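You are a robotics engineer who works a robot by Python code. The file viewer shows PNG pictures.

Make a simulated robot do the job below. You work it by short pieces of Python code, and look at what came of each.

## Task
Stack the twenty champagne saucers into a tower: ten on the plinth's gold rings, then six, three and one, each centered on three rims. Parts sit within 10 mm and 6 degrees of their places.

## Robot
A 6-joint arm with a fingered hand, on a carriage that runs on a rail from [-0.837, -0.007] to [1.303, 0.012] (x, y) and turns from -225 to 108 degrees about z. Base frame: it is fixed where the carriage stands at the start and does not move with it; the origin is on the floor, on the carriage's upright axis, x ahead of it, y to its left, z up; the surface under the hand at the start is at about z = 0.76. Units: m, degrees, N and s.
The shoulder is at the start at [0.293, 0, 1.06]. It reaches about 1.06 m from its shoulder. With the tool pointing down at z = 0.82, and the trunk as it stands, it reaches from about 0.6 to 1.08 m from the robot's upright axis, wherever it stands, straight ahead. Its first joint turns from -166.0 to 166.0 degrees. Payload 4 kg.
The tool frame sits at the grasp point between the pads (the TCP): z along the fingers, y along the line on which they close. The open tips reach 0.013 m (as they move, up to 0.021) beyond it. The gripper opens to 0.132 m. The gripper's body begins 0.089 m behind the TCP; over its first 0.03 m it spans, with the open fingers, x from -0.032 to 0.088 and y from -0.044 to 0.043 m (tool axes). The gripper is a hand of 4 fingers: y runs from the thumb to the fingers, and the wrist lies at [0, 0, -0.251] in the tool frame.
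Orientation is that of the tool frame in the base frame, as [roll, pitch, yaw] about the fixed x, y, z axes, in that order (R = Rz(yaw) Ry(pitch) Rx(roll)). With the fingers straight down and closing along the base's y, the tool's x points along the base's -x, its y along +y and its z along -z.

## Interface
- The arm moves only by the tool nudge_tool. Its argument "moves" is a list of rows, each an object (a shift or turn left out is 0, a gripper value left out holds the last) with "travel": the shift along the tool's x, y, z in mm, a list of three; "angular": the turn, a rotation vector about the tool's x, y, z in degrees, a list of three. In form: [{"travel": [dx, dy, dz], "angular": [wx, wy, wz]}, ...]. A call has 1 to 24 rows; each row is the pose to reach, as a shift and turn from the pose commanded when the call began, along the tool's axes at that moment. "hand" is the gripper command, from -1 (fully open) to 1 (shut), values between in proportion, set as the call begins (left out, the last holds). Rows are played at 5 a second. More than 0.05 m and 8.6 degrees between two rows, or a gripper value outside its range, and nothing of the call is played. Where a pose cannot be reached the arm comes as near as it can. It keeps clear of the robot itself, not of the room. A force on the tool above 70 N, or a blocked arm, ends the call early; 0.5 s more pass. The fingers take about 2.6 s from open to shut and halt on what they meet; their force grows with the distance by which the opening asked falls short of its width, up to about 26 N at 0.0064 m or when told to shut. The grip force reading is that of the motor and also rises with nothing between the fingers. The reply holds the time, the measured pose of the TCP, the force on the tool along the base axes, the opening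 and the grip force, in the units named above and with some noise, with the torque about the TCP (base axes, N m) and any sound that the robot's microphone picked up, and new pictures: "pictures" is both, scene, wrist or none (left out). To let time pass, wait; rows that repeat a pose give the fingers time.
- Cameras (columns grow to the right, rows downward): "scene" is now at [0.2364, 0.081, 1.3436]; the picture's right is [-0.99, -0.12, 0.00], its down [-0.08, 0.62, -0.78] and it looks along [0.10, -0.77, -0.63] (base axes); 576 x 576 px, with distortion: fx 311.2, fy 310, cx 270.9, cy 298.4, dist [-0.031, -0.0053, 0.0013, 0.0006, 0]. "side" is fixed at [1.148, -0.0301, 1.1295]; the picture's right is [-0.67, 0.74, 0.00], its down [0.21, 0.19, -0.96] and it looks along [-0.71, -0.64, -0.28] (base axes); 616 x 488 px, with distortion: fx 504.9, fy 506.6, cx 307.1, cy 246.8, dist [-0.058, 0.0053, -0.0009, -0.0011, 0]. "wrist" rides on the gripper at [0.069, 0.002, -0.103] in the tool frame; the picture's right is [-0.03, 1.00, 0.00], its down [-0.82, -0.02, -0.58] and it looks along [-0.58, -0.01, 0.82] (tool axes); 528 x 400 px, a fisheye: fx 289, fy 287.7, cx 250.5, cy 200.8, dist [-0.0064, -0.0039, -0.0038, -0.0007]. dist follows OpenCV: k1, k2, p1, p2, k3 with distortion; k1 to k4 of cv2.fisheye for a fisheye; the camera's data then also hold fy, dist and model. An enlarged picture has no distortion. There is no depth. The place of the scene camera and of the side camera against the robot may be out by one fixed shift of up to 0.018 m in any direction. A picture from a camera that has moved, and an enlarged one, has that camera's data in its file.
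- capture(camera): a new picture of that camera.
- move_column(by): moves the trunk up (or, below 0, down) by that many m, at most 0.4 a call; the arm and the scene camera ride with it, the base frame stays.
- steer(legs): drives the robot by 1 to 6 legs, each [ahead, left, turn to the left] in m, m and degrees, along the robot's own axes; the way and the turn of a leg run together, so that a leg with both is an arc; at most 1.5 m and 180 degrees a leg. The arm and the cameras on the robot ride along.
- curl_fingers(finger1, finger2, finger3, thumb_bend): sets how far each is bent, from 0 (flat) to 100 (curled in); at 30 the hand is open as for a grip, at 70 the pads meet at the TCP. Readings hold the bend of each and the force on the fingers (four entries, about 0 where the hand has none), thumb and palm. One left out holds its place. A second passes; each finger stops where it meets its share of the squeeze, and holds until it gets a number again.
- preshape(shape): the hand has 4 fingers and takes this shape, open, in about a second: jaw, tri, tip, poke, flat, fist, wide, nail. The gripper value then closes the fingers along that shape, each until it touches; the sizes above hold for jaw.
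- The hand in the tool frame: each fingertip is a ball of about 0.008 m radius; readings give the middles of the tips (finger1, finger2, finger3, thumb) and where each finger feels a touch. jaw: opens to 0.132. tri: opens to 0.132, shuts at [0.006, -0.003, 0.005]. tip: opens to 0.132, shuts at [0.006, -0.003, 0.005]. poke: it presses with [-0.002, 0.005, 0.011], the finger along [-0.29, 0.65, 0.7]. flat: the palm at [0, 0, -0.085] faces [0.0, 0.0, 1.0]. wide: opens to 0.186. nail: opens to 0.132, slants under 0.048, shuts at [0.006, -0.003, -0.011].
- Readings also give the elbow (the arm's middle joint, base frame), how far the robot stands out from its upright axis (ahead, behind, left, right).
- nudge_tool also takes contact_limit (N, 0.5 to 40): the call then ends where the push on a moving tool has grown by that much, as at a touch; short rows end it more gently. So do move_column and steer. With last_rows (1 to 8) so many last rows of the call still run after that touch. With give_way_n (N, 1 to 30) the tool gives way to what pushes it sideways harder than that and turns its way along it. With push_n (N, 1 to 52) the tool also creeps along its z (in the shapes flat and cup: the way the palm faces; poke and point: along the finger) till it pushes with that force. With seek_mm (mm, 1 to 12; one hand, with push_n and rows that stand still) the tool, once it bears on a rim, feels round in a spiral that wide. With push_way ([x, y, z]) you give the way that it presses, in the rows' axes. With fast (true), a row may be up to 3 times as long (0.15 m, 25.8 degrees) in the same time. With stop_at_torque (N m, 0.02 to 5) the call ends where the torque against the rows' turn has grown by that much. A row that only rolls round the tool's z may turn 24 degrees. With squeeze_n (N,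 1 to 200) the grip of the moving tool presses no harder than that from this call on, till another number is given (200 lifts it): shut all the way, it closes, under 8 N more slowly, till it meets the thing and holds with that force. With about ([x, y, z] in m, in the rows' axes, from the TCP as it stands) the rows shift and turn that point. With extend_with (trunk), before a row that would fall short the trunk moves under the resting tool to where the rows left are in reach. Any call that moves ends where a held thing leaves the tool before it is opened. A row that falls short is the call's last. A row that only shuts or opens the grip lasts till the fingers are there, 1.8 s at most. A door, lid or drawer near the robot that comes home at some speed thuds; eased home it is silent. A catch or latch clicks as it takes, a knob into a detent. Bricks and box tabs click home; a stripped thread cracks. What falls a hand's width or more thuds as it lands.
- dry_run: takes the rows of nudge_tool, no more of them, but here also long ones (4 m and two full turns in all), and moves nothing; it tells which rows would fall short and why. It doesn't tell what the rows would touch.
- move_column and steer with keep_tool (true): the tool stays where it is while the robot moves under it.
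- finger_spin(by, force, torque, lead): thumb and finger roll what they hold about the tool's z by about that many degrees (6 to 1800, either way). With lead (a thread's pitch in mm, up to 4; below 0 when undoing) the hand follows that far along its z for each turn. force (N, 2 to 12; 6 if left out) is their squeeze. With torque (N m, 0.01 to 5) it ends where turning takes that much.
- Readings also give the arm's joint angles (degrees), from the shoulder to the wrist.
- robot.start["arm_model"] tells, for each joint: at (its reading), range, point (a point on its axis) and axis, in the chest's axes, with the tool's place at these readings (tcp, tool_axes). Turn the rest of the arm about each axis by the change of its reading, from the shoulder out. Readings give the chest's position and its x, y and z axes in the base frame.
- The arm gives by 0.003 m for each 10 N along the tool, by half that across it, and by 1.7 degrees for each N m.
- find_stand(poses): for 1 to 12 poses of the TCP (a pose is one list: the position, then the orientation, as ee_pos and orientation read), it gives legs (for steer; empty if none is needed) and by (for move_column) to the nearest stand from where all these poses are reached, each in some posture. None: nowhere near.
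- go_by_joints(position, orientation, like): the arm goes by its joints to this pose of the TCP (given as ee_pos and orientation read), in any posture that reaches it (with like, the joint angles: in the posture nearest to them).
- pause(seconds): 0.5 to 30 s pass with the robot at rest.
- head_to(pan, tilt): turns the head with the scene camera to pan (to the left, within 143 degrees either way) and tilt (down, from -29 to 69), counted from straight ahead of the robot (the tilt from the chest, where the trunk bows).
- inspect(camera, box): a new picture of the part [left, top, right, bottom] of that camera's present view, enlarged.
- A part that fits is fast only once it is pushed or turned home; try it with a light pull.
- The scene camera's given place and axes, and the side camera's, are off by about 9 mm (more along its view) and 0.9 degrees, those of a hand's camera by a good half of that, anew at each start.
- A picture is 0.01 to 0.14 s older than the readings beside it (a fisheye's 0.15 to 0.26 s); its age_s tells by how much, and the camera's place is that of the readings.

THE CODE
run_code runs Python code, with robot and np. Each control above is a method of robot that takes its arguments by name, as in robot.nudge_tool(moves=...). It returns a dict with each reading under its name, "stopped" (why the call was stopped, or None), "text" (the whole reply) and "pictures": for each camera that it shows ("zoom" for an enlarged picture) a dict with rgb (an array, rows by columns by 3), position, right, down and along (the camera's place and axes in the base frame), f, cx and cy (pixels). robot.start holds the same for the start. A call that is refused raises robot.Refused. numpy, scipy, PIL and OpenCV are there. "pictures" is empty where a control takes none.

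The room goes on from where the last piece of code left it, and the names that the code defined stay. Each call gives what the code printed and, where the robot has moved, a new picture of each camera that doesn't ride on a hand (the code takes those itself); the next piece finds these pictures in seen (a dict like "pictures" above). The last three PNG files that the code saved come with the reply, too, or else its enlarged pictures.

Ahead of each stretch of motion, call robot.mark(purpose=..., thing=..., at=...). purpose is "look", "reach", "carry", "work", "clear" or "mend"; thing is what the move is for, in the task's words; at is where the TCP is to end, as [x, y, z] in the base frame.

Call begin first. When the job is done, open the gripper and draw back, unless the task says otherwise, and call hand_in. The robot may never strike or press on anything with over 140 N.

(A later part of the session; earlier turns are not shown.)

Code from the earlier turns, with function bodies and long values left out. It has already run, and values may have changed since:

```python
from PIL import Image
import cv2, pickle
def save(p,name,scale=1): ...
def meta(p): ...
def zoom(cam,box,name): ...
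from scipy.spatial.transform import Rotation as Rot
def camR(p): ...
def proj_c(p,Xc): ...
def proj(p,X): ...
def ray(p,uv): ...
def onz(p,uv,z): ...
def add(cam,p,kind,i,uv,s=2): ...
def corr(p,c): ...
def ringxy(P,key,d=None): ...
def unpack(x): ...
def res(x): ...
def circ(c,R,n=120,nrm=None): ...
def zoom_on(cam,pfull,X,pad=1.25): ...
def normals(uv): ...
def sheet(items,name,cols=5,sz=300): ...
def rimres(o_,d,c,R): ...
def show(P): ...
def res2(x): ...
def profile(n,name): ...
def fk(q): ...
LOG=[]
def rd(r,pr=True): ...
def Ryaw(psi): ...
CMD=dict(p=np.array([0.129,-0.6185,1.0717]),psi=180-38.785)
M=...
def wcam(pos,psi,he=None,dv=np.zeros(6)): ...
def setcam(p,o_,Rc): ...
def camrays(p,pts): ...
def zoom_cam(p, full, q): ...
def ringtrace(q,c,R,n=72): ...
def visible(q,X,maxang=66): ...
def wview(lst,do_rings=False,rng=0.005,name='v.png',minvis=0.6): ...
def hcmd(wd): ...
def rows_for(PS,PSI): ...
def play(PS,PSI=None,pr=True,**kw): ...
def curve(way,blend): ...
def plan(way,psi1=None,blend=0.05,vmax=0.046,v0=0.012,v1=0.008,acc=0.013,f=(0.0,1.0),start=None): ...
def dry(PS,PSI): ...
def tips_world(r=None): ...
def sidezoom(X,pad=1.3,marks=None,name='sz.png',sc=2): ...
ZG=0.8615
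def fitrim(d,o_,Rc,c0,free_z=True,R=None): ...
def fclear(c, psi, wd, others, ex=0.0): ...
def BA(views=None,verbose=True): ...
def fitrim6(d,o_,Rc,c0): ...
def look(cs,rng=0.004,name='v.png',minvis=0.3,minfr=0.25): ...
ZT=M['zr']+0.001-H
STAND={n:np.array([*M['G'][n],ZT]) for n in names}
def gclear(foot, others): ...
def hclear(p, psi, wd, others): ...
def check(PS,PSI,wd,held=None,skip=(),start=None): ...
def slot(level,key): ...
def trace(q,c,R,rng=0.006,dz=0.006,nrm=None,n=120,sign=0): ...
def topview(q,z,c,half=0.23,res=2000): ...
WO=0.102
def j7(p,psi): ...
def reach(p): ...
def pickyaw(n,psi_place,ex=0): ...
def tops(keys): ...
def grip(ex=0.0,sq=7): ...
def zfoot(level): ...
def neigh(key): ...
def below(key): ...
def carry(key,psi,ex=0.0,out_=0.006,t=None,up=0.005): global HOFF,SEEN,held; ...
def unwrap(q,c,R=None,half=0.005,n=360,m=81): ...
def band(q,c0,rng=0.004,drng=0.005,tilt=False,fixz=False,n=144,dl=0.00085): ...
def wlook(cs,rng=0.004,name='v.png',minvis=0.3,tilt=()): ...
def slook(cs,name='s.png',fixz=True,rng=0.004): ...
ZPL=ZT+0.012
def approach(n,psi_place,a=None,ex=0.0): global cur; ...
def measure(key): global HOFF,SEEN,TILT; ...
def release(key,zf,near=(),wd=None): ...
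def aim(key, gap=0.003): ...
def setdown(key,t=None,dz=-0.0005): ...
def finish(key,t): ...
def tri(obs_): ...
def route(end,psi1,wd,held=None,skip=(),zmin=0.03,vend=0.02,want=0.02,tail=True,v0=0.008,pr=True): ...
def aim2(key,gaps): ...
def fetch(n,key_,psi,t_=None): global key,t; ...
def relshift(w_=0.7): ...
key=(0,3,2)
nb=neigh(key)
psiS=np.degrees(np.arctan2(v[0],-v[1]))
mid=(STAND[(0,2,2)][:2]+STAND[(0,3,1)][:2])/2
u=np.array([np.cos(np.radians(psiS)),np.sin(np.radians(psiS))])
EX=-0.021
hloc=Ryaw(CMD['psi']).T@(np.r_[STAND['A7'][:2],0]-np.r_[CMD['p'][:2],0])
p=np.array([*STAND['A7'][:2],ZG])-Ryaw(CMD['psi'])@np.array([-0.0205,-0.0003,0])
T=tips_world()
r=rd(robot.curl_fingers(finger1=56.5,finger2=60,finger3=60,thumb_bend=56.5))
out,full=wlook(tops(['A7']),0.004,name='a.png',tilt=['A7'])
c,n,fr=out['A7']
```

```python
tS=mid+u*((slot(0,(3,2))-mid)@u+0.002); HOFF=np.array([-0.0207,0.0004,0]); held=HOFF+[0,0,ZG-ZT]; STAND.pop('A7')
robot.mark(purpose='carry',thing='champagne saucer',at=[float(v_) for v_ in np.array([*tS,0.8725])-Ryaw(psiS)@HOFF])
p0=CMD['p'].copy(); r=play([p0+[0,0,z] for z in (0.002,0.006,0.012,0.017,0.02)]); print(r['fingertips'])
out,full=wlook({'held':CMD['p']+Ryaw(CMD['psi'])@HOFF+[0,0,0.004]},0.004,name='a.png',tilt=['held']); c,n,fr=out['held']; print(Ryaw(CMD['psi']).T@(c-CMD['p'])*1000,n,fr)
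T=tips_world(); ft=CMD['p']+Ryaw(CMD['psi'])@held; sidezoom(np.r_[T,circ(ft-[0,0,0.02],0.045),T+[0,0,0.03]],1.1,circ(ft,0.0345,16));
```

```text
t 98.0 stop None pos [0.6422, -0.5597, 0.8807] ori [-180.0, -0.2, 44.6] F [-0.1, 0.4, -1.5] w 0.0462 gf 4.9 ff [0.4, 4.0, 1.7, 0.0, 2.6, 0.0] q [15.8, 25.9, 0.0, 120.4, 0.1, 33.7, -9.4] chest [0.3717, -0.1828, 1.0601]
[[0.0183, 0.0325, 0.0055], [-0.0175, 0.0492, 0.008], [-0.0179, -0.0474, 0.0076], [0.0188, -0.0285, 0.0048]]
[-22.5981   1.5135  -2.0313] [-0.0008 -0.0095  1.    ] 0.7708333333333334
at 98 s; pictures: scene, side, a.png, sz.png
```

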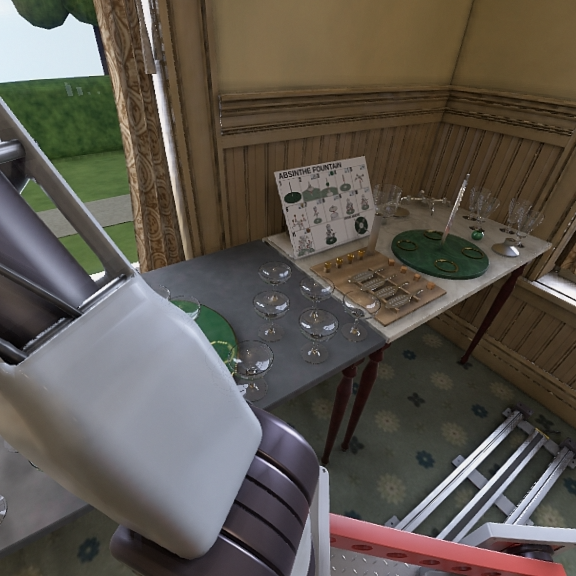

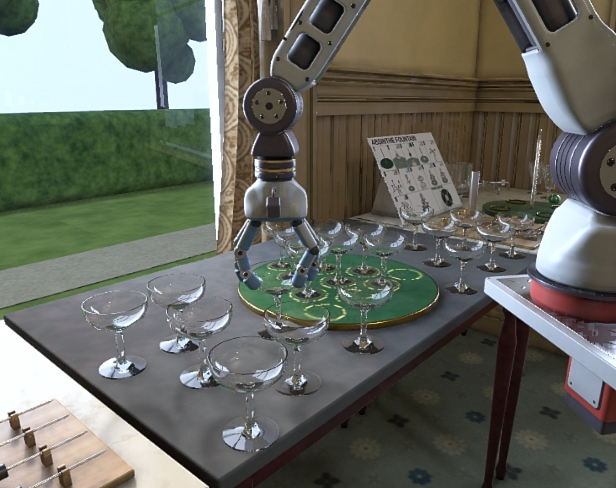

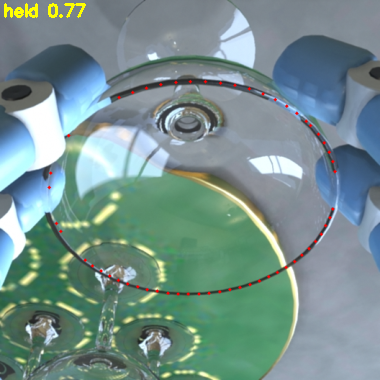

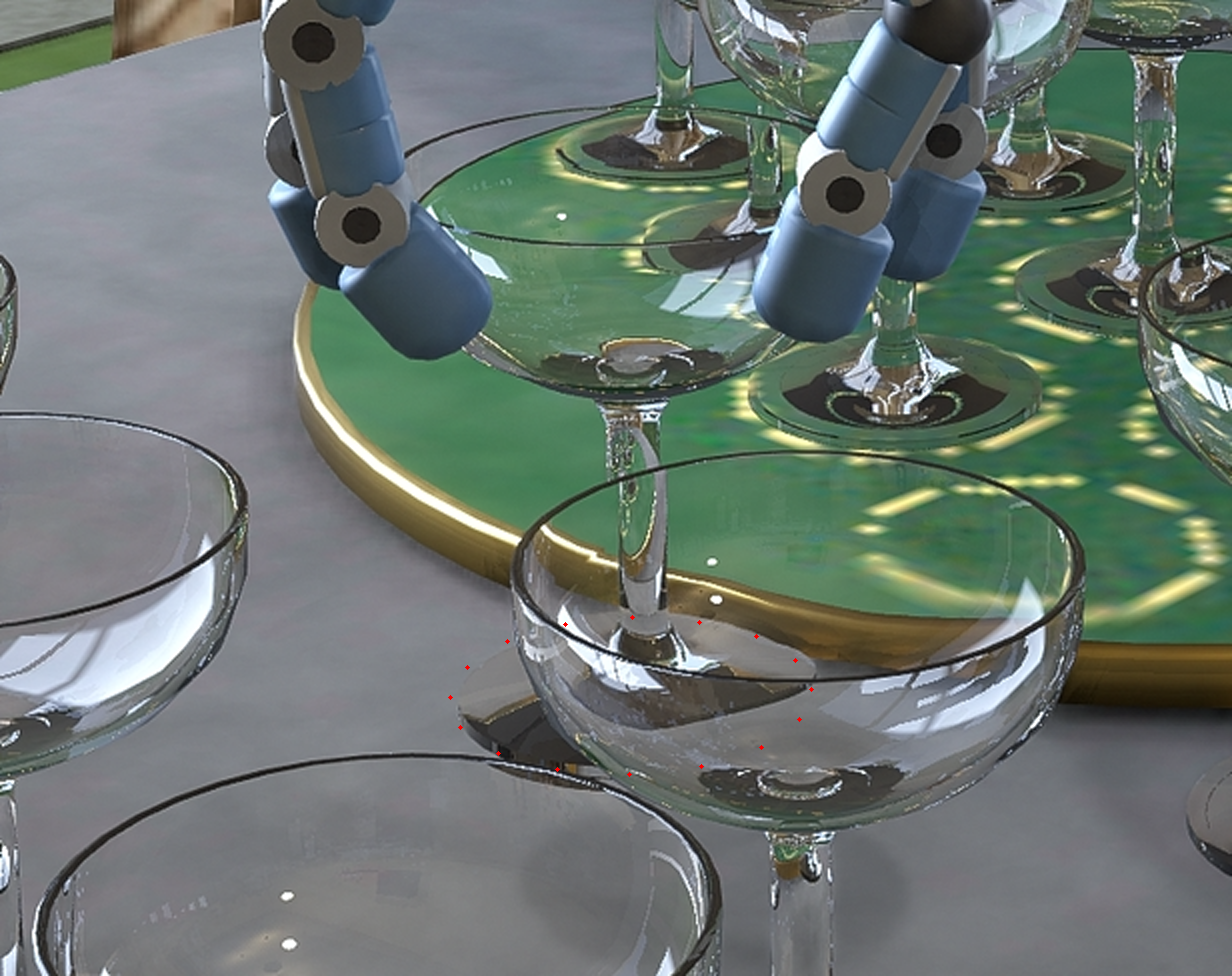

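```python
def heldfit(c0,name='z.png'):
    full=robot.capture(camera='wrist')['pictures']['wrist']; o_,Rc=wcam(CMD['p'],CMD['psi']); q=setcam(full,o_,Rc)
    p=zoom_on('wrist',q,circ(c0,0.046),1.15); qq=zoom_cam(p,full,q)
    pts,fr=trace(qq,c0,M['R'],0.004,sign=1); c,n,e=fitrim6(ray(qq,pts)@Rc,o_,Rc,c0); Rt=Ryaw(CMD['psi'])
    print('ridge fit',Rt.T@(c-CMD['p'])*1000,'normal in tool',Rt.T@n,round(e,2),fr)
    im=cv2.resize(p['rgb'],None,fx=2,fy=2,interpolation=cv2.INTER_CUBIC)
    for u_ in proj(qq,circ(c,M['R'],72,n)): cv2.circle(im,(int(u_[0]*2+1),int(u_[1]*2+1)),2,(255,0,0),-1)
    Image.fromarray(im).save(name); return c,n
c,n=heldfit(CMD['p']+Ryaw(CMD['psi'])@HOFF+[0,0,0.004])
```

```text
ridge fit [-21.4272   0.385   -3.5531] normal in tool [-0.0233 -0.0021 -0.9997] 0.1 0.8416666666666667
at 98 s; pictures: z.png
```

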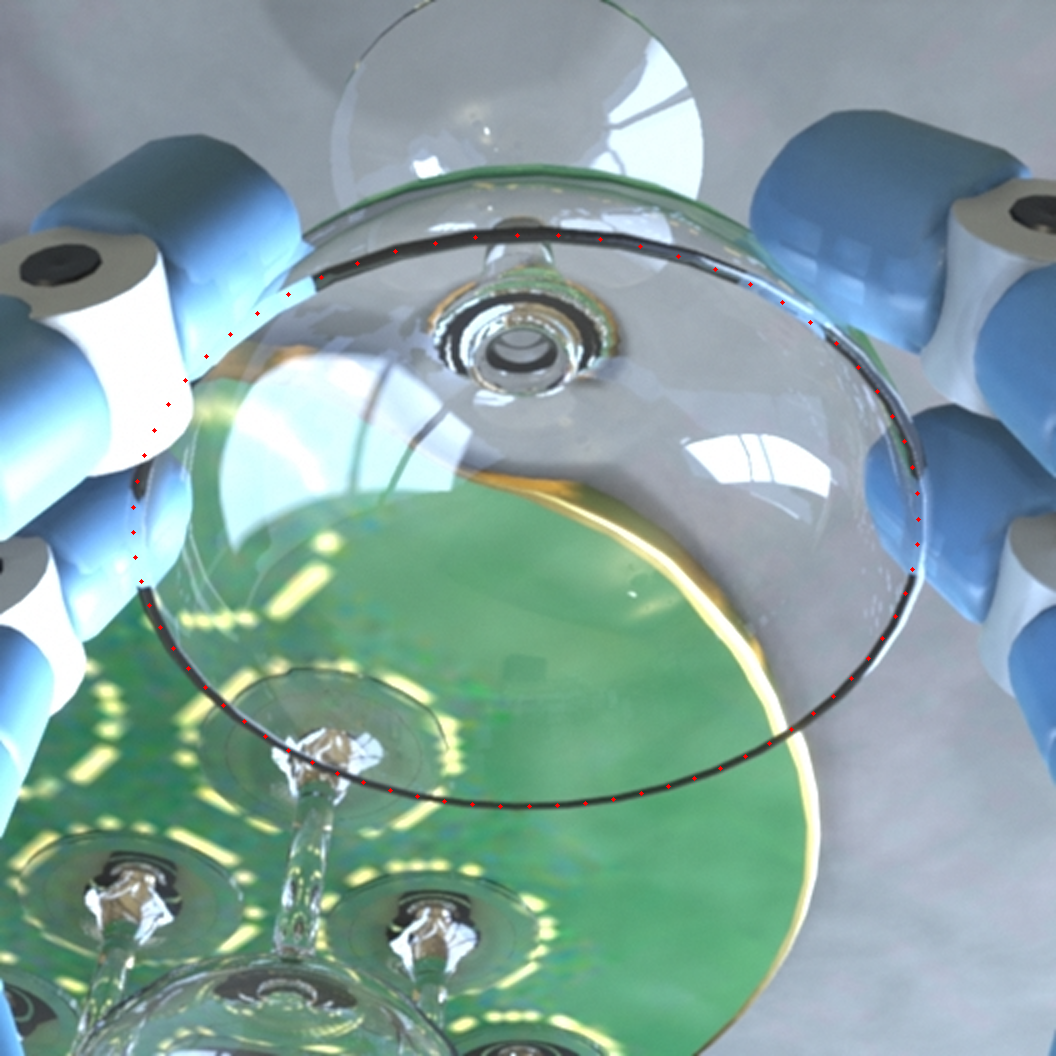

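```python
HOFF=np.array([-0.0214,0.0004,0]); held=HOFF+[0,0,ZG-ZT-0.001]
end=np.array([*(tS+0.010*u),0.8735+0.007])-Ryaw(psiS)@HOFF
PS,PSI=route(end,psiS,0.084,held,zmin=0.03,vend=0.022,v0=0.008,want=0.016); print(np.c_[PS,PSI,check(PS,PSI,0.084,held)*1000])
r=play(PS,PSI); print(r['fingertips'])
c,n=heldfit(CMD['p']+Ryaw(CMD['psi'])@HOFF+[0,0,0.0035])
out,full=wlook(tops(nb),0.003,minvis=0.25); save(full,'w.png',1.5)
for k,(ck,_,fr) in out.items(): print(k,ck,(ck[:2]-STAND[k][:2])*1000,round(fr,2),'in tool',Ryaw(CMD['psi']).T@(ck-CMD['p'])*1000)
```

```text
route 12 rows; apex 0.912 0.931 c0,c1 28.7 11.5 J7 -51 -9
[[ 0.6417 -0.5607  0.8884 45.     28.8478 48.5623]
 [ 0.6393 -0.5605  0.9044 45.     31.374  51.7721]
 [ 0.6167 -0.5589  0.9137 46.2197 33.665  50.5529]
 [ 0.5816 -0.5564  0.9169 48.8739 34.2403 42.9777]
 [ 0.5423 -0.5536  0.9204 51.8519 37.5229 33.6362]
 [ 0.503  -0.5508  0.924  54.8298 41.9753 25.2828]
 [ 0.4637 -0.548   0.9275 57.8078 39.933  24.7375]
 [ 0.4348 -0.546   0.9195 60.2031 29.4083 26.1547]
 [ 0.4307 -0.5457  0.8978 60.6459 12.6503 15.3206]
 [ 0.4307 -0.5457  0.8849 60.6459 11.4894 11.6332]
 [ 0.4307 -0.5457  0.8815 60.6459 11.4894 11.618 ]
 [ 0.4307 -0.5457  0.8805 60.6459 11.4894 11.6192]]
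t 100.8 stop None pos [0.4311, -0.5458, 0.8811] ori [180.0, -0.2, 60.6] F [0.0, -0.5, -1.2] w 0.0461 gf 4.4 ff [0.3, 4.0, 1.7, 0.1, 2.6, 0.1] q [42.0, 17.6, 0.0, 136.3, -0.1, 26.3, -51.4] chest [0.3717, -0.1829, 1.0601]
[[0.0183, 0.0325, 0.0055], [-0.0175, 0.0492, 0.008], [-0.0179, -0.0474, 0.0076], [0.0189, -0.0279, 0.0044]]
ridge fit [-21.8065   0.2113  -3.4744] normal in tool [-0.0352 -0.0068 -0.9994] 0.12 0.8166666666666667
(0, 2, 1) [ 0.3691 -0.6569  0.8778] [-0.1368 -0.927 ] 0.95 in tool [-127.1003    0.8136    2.7144]
(0, 3, 1) [ 0.3194 -0.5773  0.8777] [-0.2328 -0.7243] 0.44 in tool [-82.1032 -81.4915   2.834 ]
(0, 2, 2) [ 0.4623 -0.6579  0.8773] [-0.383 -0.852] 0.41 in tool [-82.2882  82.5274   3.1655]
at 101 s; pictures: scene, side, z.png, v.png, w.png
```

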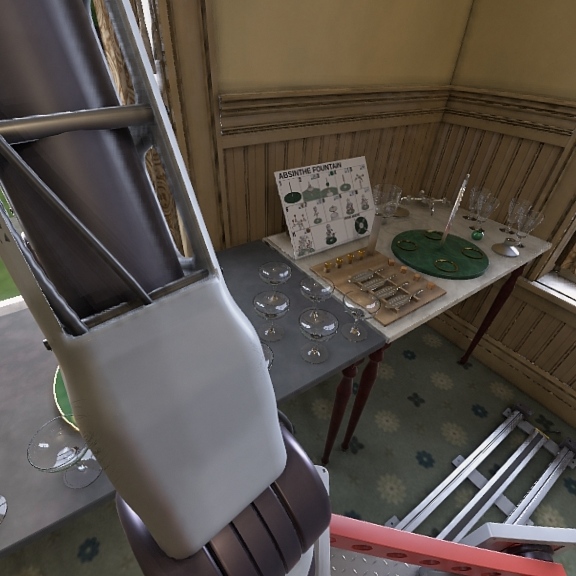

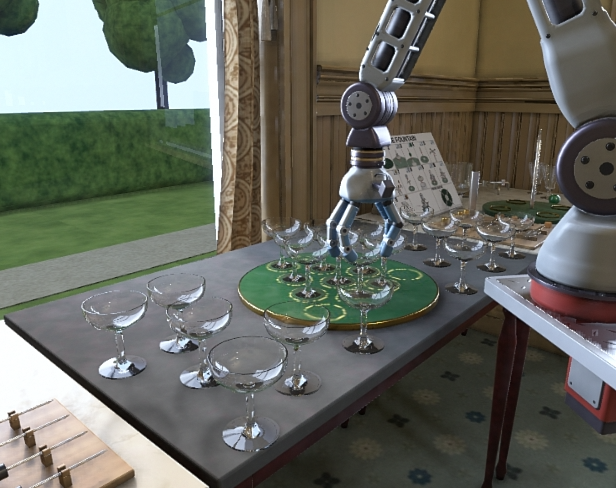

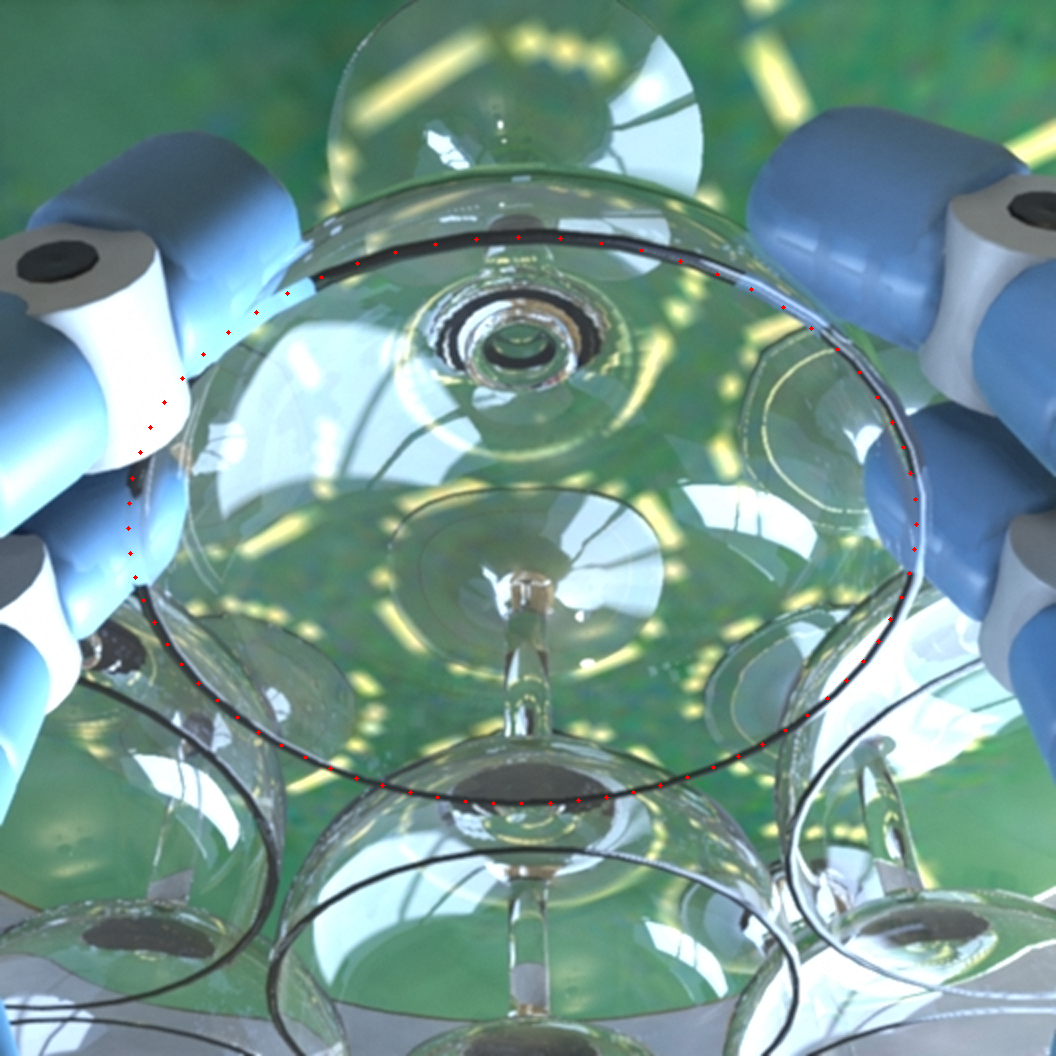

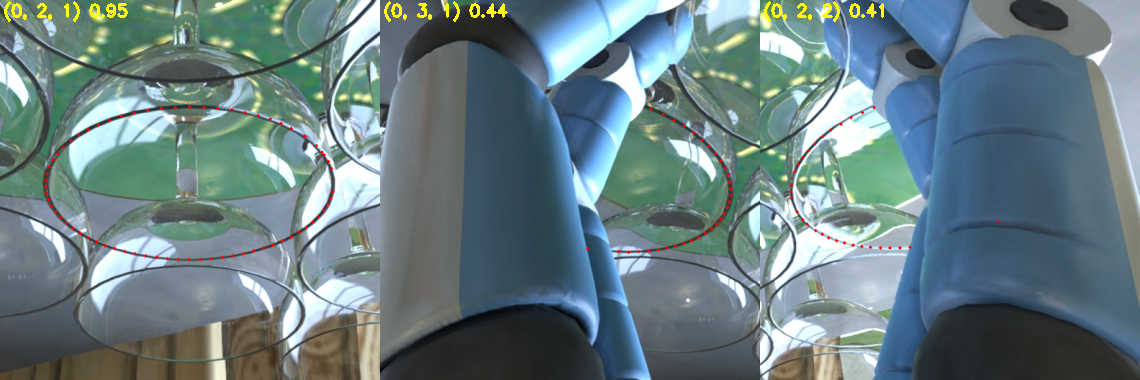

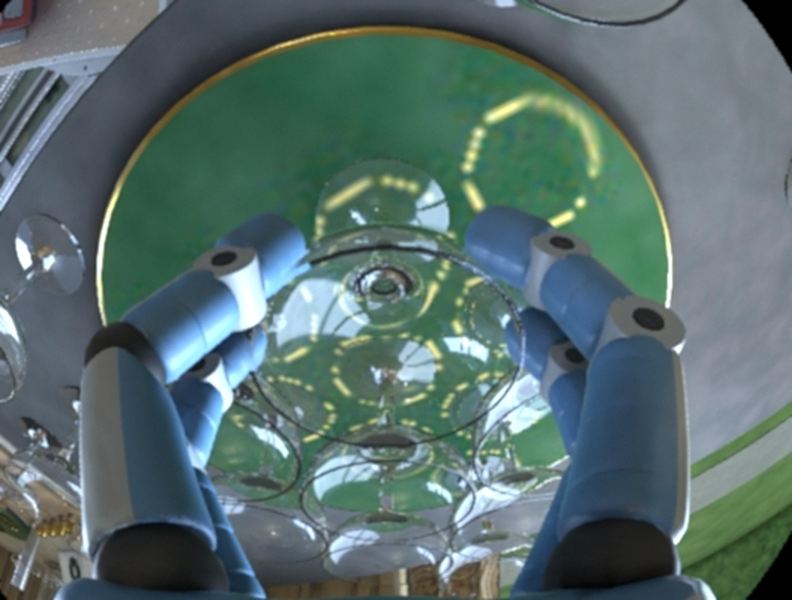

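```python
def rows_gen(R0,p0,poses):
    return [dict(travel=[round(float(v_),3) for v_ in R0.T@(p-p0)*1000],angular=[round(float(v_),3) for v_ in np.degrees(Rot.from_matrix(R0.T@R_).as_rotvec())]) for p,R_ in poses]
R0=Ryaw(CMD['psi']); p0=CMD['p'].copy(); h=np.array([-0.0218,0.0003,-0.0035]); nt=np.array([-0.035,-0.004,-1]); nw=R0@nt/np.linalg.norm(nt)
rv=np.cross(nw,[0,0,1.]); c0=p0+R0@h; c1=np.array([0.4153,-0.5742,0.8767]); poses=[]
for a_,b_,g_ in ((0.25,0.1,0.4),(0.55,0.25,0.8),(0.82,0.42,1),(0.97,0.62,1),(1,0.82,1),(1,0.95,1),(1,1,1)):
    R_=Rot.from_rotvec(rv*g_).as_matrix()@R0; cc=np.r_[c0[:2]+(c1[:2]-c0[:2])*a_,c0[2]+(c1[2]-c0[2])*b_]; poses.append((cc-R_@h,R_))
rows=rows_gen(R0,p0,poses); print(rows[-1])
r=rd(robot.nudge_tool(moves=rows)); assert not r['stopped']
pT,RT=poses[-1]; print(pT,r['fingertips'],r['text'][:200])
wcam0=wcam
def wcam(pos,psi,he=None,dv=None): return wcam0(pos,psi,he,np.r_[0,0,0,CMD.get('rv',np.zeros(3))] if dv is None else dv)
CMD['p']=pT.copy(); CMD['rv']=rv
c,n=heldfit(c1); print(c,n)
out,full=wlook(tops(nb),0.003,minvis=0.25); save(full,'w.png',1.5)
for k,(ck,_,fr) in out.items(): print(k,ck,(ck[:2]-STAND[k][:2])*1000,round(fr,2),'gap',np.linalg.norm(ck[:2]-c[:2])-0.09)
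```

```text
{'travel': [-10.742, 0.241, 8.059], 'angular': [0.229, -2.004, 0.0]}
t 102.5 stop None pos [0.4253, -0.5539, 0.8723] ori [-179.7, 1.9, 60.7] F [1.2, -0.1, -1.0] w 0.0461 gf 4.1 ff [0.3, 3.9, 1.7, 0.0, 2.6, 0.0] q [42.1, 18.8, 0.0, 136.3, -3.3, 23.6, -48.5] chest [0.3717, -0.1828, 1.0601]
[ 0.4256 -0.5552  0.8724] [[0.0183, 0.0325, 0.0055], [-0.0175, 0.0492, 0.008], [-0.0179, -0.0474, 0.0076], [0.0189, -0.0279, 0.0044]] time_s: 102.5
ee_pos: [0.4253, -0.5539, 0.8723]
orientation: [-179.7, 1.9, 60.7]
wrist_force: [1.2, -0.1, -1.0]
moment: [0.0, 0.01, -0.01]
grip_width: 0.0461
grip_force: 4.1
shape: fingers
bend: [55.0
ridge fit [-21.7434   0.3005  -4.14  ] normal in tool [ 0.0014 -0.0009 -1.    ] 0.1 0.825
[ 0.4152 -0.5743  0.8766] [-0.0001  0.0017  1.    ]
(0, 2, 1) [ 0.3695 -0.6567  0.8769] [ 0.2385 -0.784 ] 0.93 gap 0.004307280022610244
(0, 3, 1) [ 0.3199 -0.5771  0.877 ] [ 0.2303 -0.539 ] 0.42 gap 0.005402232239663435
(0, 2, 2) [ 0.4629 -0.6576  0.8762] [ 0.222  -0.5808] 0.38 gap 0.005989866477608408
at 103 s; pictures: scene, side, z.png, v.png, w.png
```

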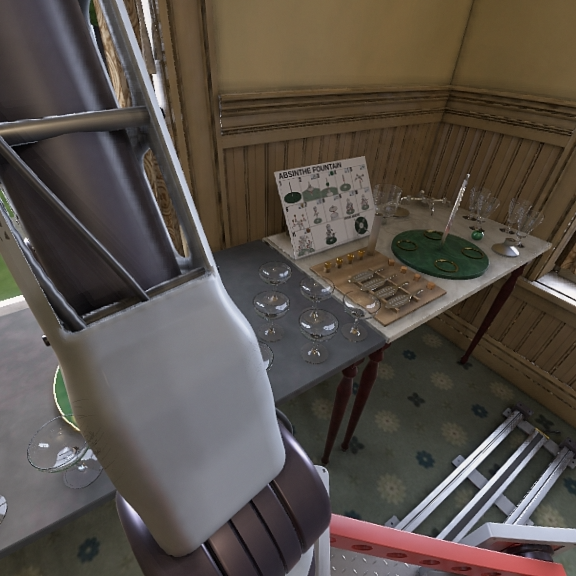

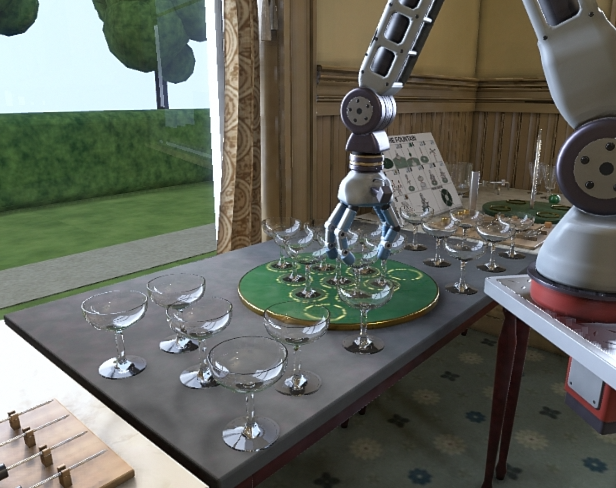

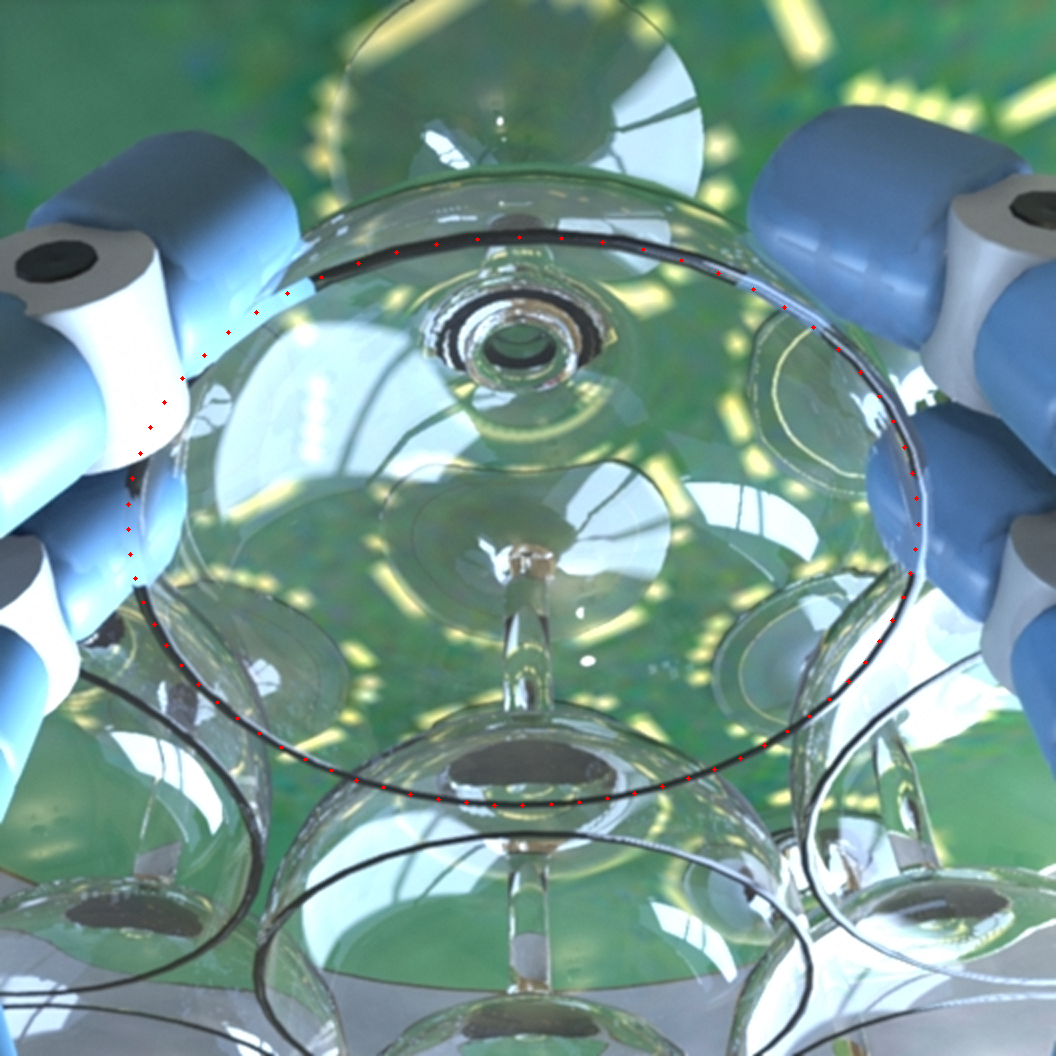

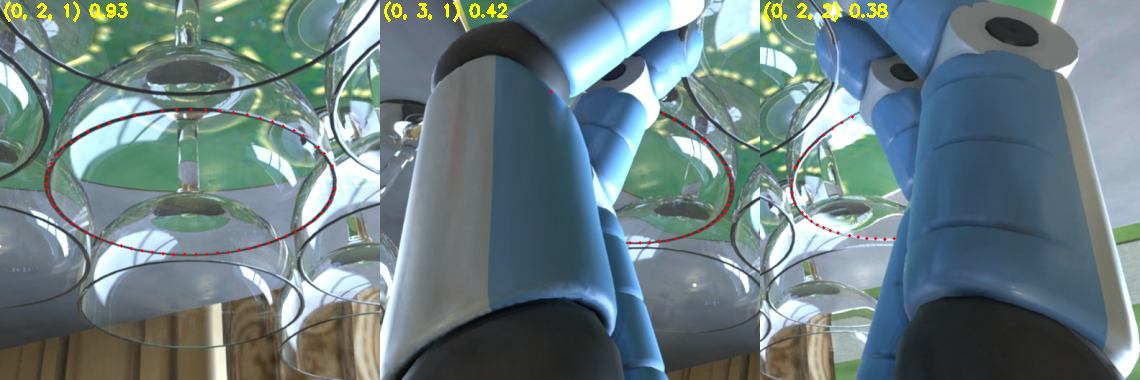

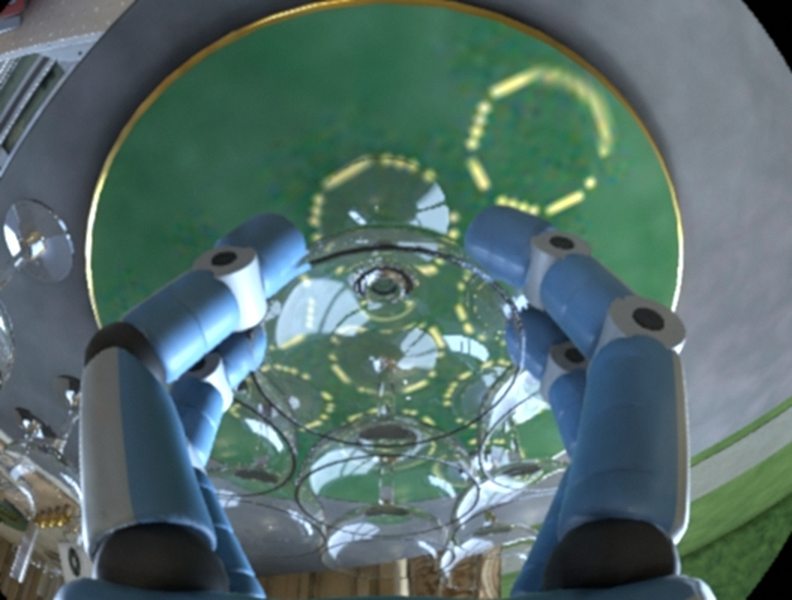

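```python
pT2=pT-[0,0,0.0007]
r=rd(robot.nudge_tool(moves=rows_gen(RT,pT,[(pT2,RT),(pT2,RT)]))); assert not r['stopped']; CMD['p']=pT2.copy()
assert r['wrist_force'][2]>-0.8
robot.mark(purpose='clear',thing='champagne saucer',at=[float(v_) for v_ in pT2+[0,0,0.06]])
r=rd(robot.curl_fingers(finger1=42,finger2=41.5,finger3=41.5,thumb_bend=42)); print(r['fingertips'])
STAND[key]=np.array([*c[:2],ZPL])
out,full=wlook(tops([key]+nb),0.003,minvis=0.25,tilt=[key]); save(full,'w.png',1.5)
for k,(ck,n_,fr) in out.items(): print(k,ck,(ck[:2]-STAND[k][:2])*1000,round(fr,2),n_)
```

```text
t 103.0 stop None pos [0.4252, -0.5544, 0.8735] ori [-179.7, 1.9, 60.7] F [0.7, 0.8, 1.2] w 0.0458 gf 4.1 ff [0.3, 3.6, 1.6, 0.0, 2.7, 0.0] q [42.1, 18.9, 0.0, 136.3, -3.3, 23.5, -48.5] chest [0.3717, -0.1828, 1.0602]
t 104.3 stop None pos [0.4252, -0.5545, 0.8732] ori [-179.7, 1.9, 60.7] F [-0.8, -0.5, 0.0] w 0.0874 gf 0.1 ff [0.1, 0.0, 0.0, 0.0, 0.1, 0.0] q [42.1, 18.9, 0.0, 136.3, -3.4, 23.4, -48.4] chest [0.3717, -0.1828, 1.0601]
[[0.0177, 0.05, 0.0056], [-0.0179, 0.0557, 0.0067], [-0.0182, -0.0568, 0.005], [0.0188, -0.0529, 0.0046]]
(0, 3, 2) [ 0.4156 -0.5739  0.8773] [0.3673 0.4111] 1.0 [ 0.0062 -0.0041  1.    ]
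(0, 2, 1) [ 0.3693 -0.6569  0.8774] [ 0.1052 -0.9557] 0.95 [0. 0. 1.]
(0, 3, 1) [ 0.3194 -0.5778  0.8772] [-0.2706 -1.1835] 0.5 [0. 0. 1.]
(0, 2, 2) [ 0.4634 -0.6559  0.878 ] [0.6752 1.1472] 0.42 [0. 0. 1.]
at 104 s; pictures: scene, side, v.png, w.png
```

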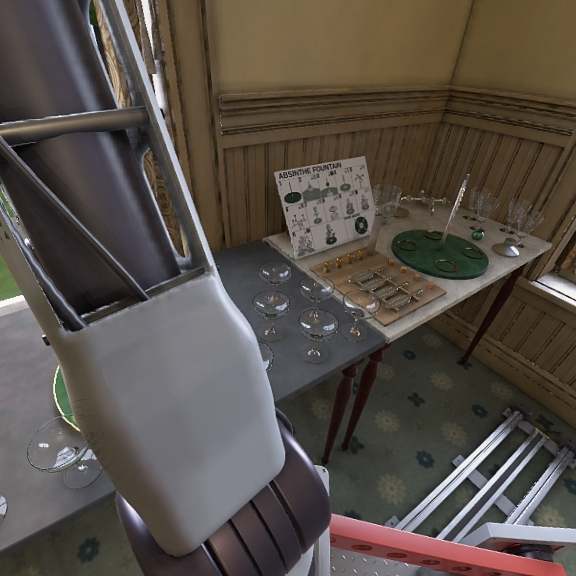

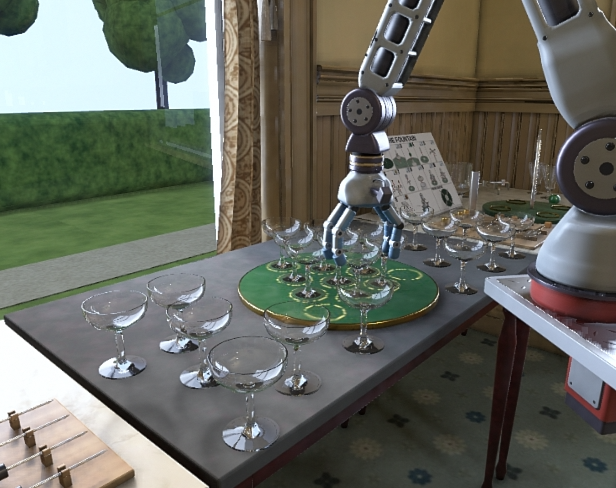

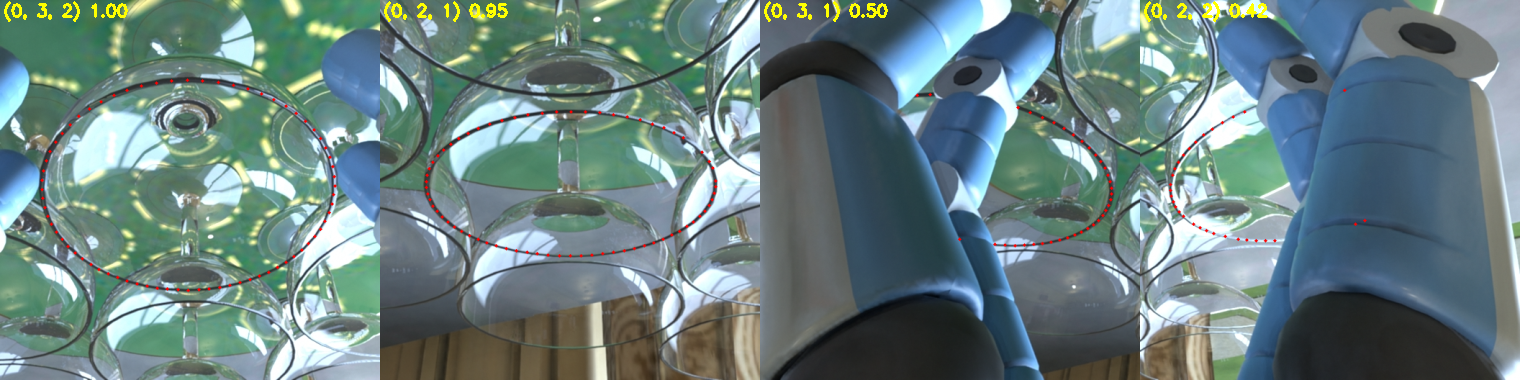

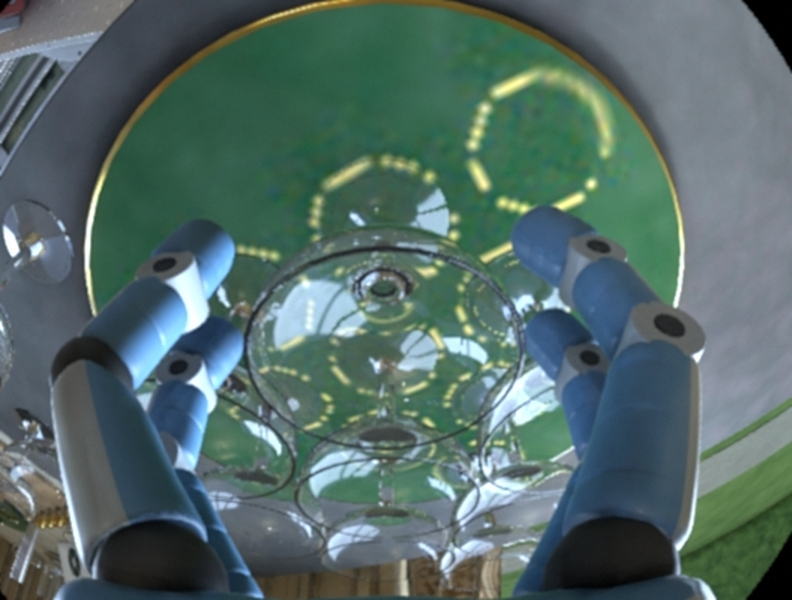

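```python
STAND[key][:2]=[0.4155,-0.5738]; STAND[(0,2,1)][:2]=[0.3692,-0.6563]
u3=np.r_[u,0]; poses=[(pT2+u3*a_+[0,0,z],Rot.from_rotvec(rv*g_).as_matrix()@R0) for a_,z,g_ in ((0.003,0.005,1),(0.009,0.018,0.7),(0.017,0.037,0.3),(0.024,0.05,0))]
r=rd(robot.nudge_tool(moves=rows_gen(RT,pT2,poses))); assert not r['stopped']
CMD['p']=poses[-1][0].copy(); CMD['rv']=np.zeros(3)
for n in ('A1','A2','A3','A4','A5','A10'): STAND[n][:2]+=[-0.0008,-0.0016]
for n in ('A4','A5'):
    print(n,[(a,round(hclear(np.array([*STAND[n][:2],ZG]),a,WO,[v_ for m,v_ in STAND.items() if m!=n])*1000,1)) for a in range(-50,70,10)])
for n in ('B6',):
    print(n,[(a,round(hclear(np.array([*STAND[n][:2],ZG]),a,WO,[v_ for m,v_ in STAND.items() if m!=n])*1000,1)) for a in range(0,140,10)])
o_s=slook(tops([k for k in STAND if isinstance(k,tuple)]),fixz=True,rng=0.003)
for k,(ck,_,fr) in o_s.items(): print(k,(ck[:2]-STAND[k][:2])*1000,round(fr,2),'off ring',round(np.linalg.norm(STAND[k][:2]-ringxy(M,k[1:]))*1000,1))
```

```text
t 105.5 stop None pos [0.4366, -0.5332, 0.9216] ori [-179.8, 0.2, 60.7] F [0.0, 0.5, 0.4] w 0.0931 gf 0.0 ff [0.1, 0.0, 0.0, 0.0, 0.1, 0.0] q [40.6, 11.0, 0.0, 136.5, -0.5, 32.4, -49.7] chest [0.3717, -0.1828, 1.0601]
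A4 [(-50, np.float64(-5.6)), (-40, np.float64(6.0)), (-30, np.float64(16.6)), (-20, np.float64(26.7)), (-10, np.float64(17.8)), (0, np.float64(9.8)), (10, np.float64(6.0)), (20, np.float64(7.3)), (30, np.float64(10.4)), (40, np.float64(7.1)), (50, np.float64(-4.6)), (60, np.float64(-14.1))]
A5 [(-50, np.float64(-5.6)), (-40, np.float64(-6.6)), (-30, np.float64(-5.1)), (-20, np.float64(-2.0)), (-10, np.float64(-3.9)), (0, np.float64(-6.8)), (10, np.float64(-4.4)), (20, np.float64(3.2)), (30, np.float64(13.8)), (40, np.float64(7.1)), (50, np.float64(-4.6)), (60, np.float64(-14.1))]
B6 [(0, np.float64(6.0)), (10, np.float64(5.4)), (20, np.float64(8.6)), (30, np.float64(8.7)), (40, np.float64(5.6)), (50, np.float64(5.7)), (60, np.float64(10.9)), (70, np.float64(19.8)), (80, np.float64(31.0)), (90, np.float64(38.2)), (100, np.float64(27.5)), (110, np.float64(19.3)), (120, np.float64(14.7)), (130, np.float64(14.9))]
(0, 0, 0) [1.1186 1.0609] 0.99 off ring 3.4
(0, 1, 0) [0.9988 1.5836] 0.57 off ring 1.2
(0, 1, 1) [0.4308 1.0845] 0.99 off ring 2.3
(0, 2, 1) [0.1101 1.0793] 0.77 off ring 0.4
(0, 2, 0) [0.2194 0.6873] 0.78 off ring 1.6
(0, 3, 1) [-0.0209  1.022 ] 0.81 off ring 2.7
(0, 2, 2) [0.6751 1.2949] 1.0 off ring 2.7
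(0, 3, 2) [0.3045 1.7203] 0.92 off ring 3.3
at 106 s; pictures: scene, side, s.png
```

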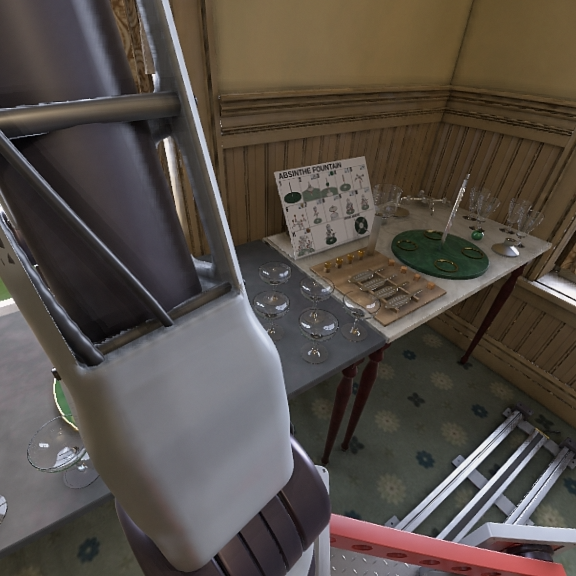

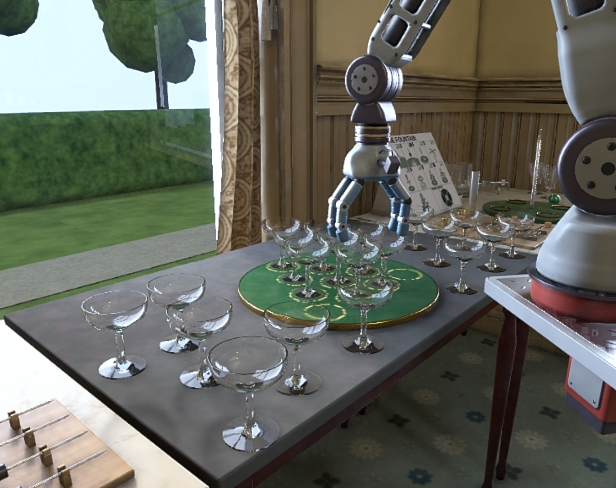

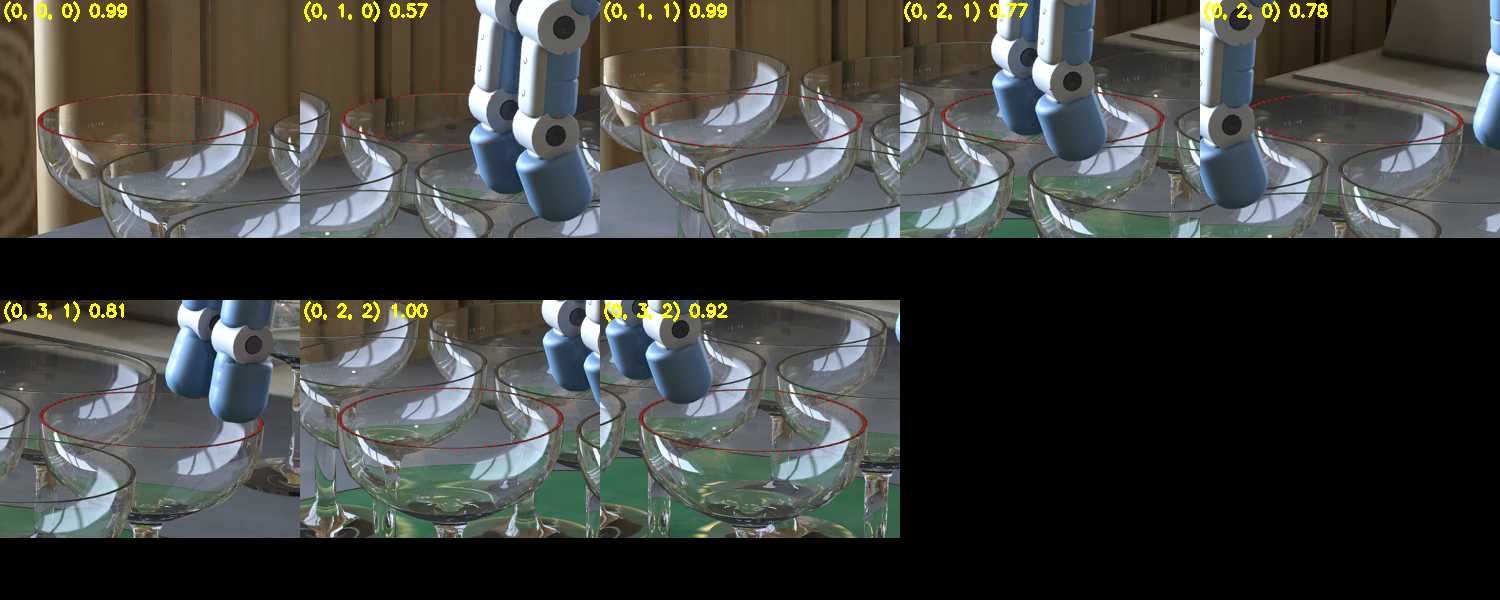

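```python
def land(n):
    r=LOG[-1]; assert not r['stopped'] and max(r['finger forces'])<0.6 and np.abs(r['wrist_force']).max()<2.5,'contact'
    out,full=wlook(tops([n]),0.005,name='a.png'); c,_,fr=out[n]
    print(n,'seen',c,'shift',(c[:2]-STAND[n][:2])*1000,'fr',round(fr,2))
    assert fr>0.7 and np.linalg.norm(c[:2]-STAND[n][:2])<0.005 and abs(c[2]-0.8645)<0.003
    STAND[n][:2]=c[:2]
cur='A10'; key=(0,3,3); t=aim2(key,{(0,3,2):0.0028,(0,2,2):0.0032}); print('off ring',np.linalg.norm(t-ringxy(M,(3,3))))
a=pickyaw(cur,30); g=STAND[cur][:2]
PS,PSI=plan([[*g,0.927],[*g,ZG+0.001]],a,blend=0.028,v0=0.01,v1=0.004,acc=0.011,f=(0,0.65)); PS=np.vstack([PS,[*g,ZG]]); PSI=np.r_[PSI,a]
ck=check(PS,PSI,WO); print(np.c_[PS,PSI,ck[:,0]*1000]); assert ck[:,0].min()>0.006; print(dry(PS,PSI)[:30])
robot.mark(purpose='reach',thing='champagne saucer',at=[*map(float,g),ZG])
r=play(PS,PSI,hand=hcmd(WO)); print(r['shape'],r['fingertips']); land(cur)
```

```text
aim shift [ 0.171  -1.9385]
off ring 0.0029277344151539724
pick yaw (38.645899924817684, 46, np.float64(0.04536126307920328))
[[ 0.4454 -0.5289  0.9221 59.4474 31.0063]
 [ 0.4623 -0.5176  0.923  56.9305 32.3056]
 [ 0.4881 -0.5005  0.9242 53.0952 38.9078]
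 [ 0.5226 -0.4774  0.9259 47.9416 44.2238]
 [ 0.5437 -0.4634  0.906  46.     26.3842]
 [ 0.5441 -0.4631  0.8809 46.      7.1967]
 [ 0.5441 -0.4631  0.8664 46.      7.1894]
 [ 0.5441 -0.4631  0.8625 46.      7.1894]
 [ 0.5441 -0.4631  0.8615 46.      7.1894]]
every row is in reach
fingerti
t 107.8 stop None pos [0.5449, -0.4623, 0.8615] ori [179.8, 0.1, 46.0] F [-0.5, -0.2, -0.1] w 0.0989 gf 0.0 ff [0.0, 0.0, 0.1, 0.0, 0.0, 0.2] q [19.6, 17.0, 0.0, 143.3, -0.2, 19.4, -14.2] chest [0.3717, -0.1829, 1.0601]
jaw [[0.0184, 0.0594, 0.0049], [-0.0183, 0.0594, 0.0044], [-0.0178, -0.0585, 0.0048], [0.02, -0.0591, 0.005]]
A10 seen [ 0.545  -0.4636  0.8647] shift [ 0.8661 -0.4788] fr 0.99
at 108 s; pictures: scene, side, a.png
```

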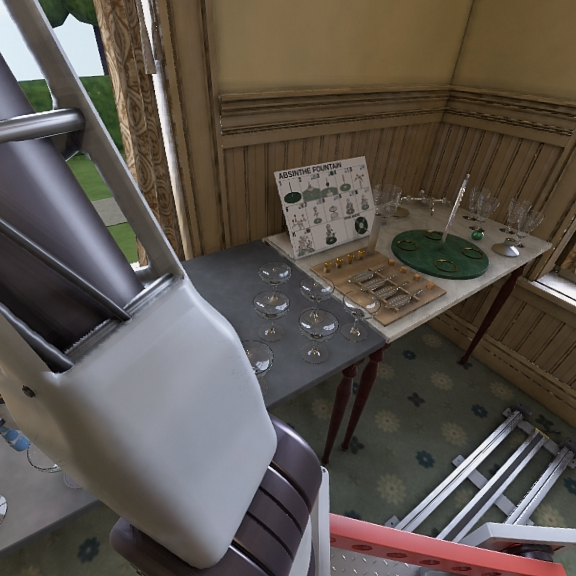

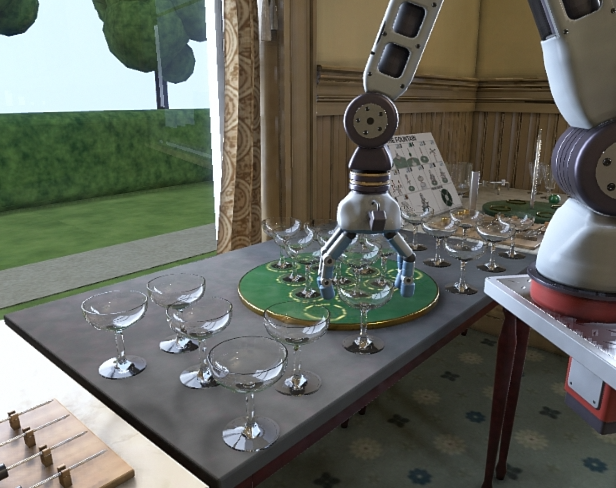

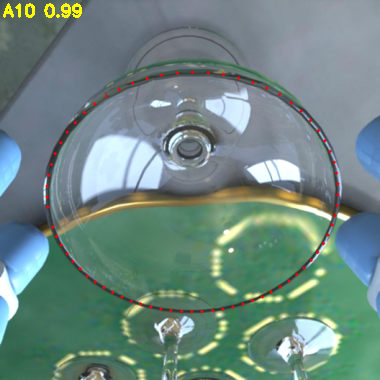

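```python
grip(); full=carry(key,30,t=t); save(full,'w.png',1.5)
```

```text
t 108.9 stop None pos [0.5464, -0.4634, 0.8623] ori [179.8, 0.1, 46.0] F [-0.7, -0.3, -1.2] w 0.081 gf 0.0 ff [1.4, 0.0, 1.7, 0.0, 0.1, 0.1] q [19.5, 17.1, 0.0, 143.1, -0.2, 19.5, -14.1] chest [0.3717, -0.1828, 1.0601]
t 109.5 stop None pos [0.5464, -0.4635, 0.8623] ori [179.8, 0.1, 46.0] F [0.0, 0.0, 0.3] w 0.0768 gf 7.5 ff [2.6, 2.2, 2.8, 0.0, 1.8, 0.0] q [19.5, 17.1, 0.0, 143.1, -0.3, 19.5, -14.1] chest [0.3717, -0.1828, 1.0601]
[[0.0184, 0.0467, 0.0048], [-0.0181, 0.0447, 0.0054], [-0.0179, -0.0458, 0.0047], [0.0184, -0.0467, 0.0047]]
route 10 rows; apex 0.902 0.919 c0,c1 51.1 8.0 J7 -14 -10
t 111.8 stop None pos [0.5129, -0.5731, 0.8787] ori [-180.0, -0.1, 30.1] F [0.5, 0.5, -1.5] w 0.0748 gf 6.7 ff [5.7, 5.3, 5.6, 0.0, 4.9, 0.0] q [31.4, 22.0, 0.0, 128.7, 0.0, 29.4, -10.2] chest [0.3717, -0.1828, 1.0601]
held in tool [ 0.5215 -0.7462 -4.3463] normal [ 0.0092 -0.0016  1.    ] fr 0.85
(0, 2, 2) seen [ 0.464  -0.6572  0.8776] shift [ 1.3041 -0.1998] fr 0.71 gap now 8.1 gap at slot 4.4
(0, 3, 2) seen [ 0.4156 -0.574   0.8769] shift [ 0.1117 -0.2033] fr 0.72 gap now 7.9 gap at slot 2.5
at 112 s; pictures: scene, side, v.png, w.png
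```

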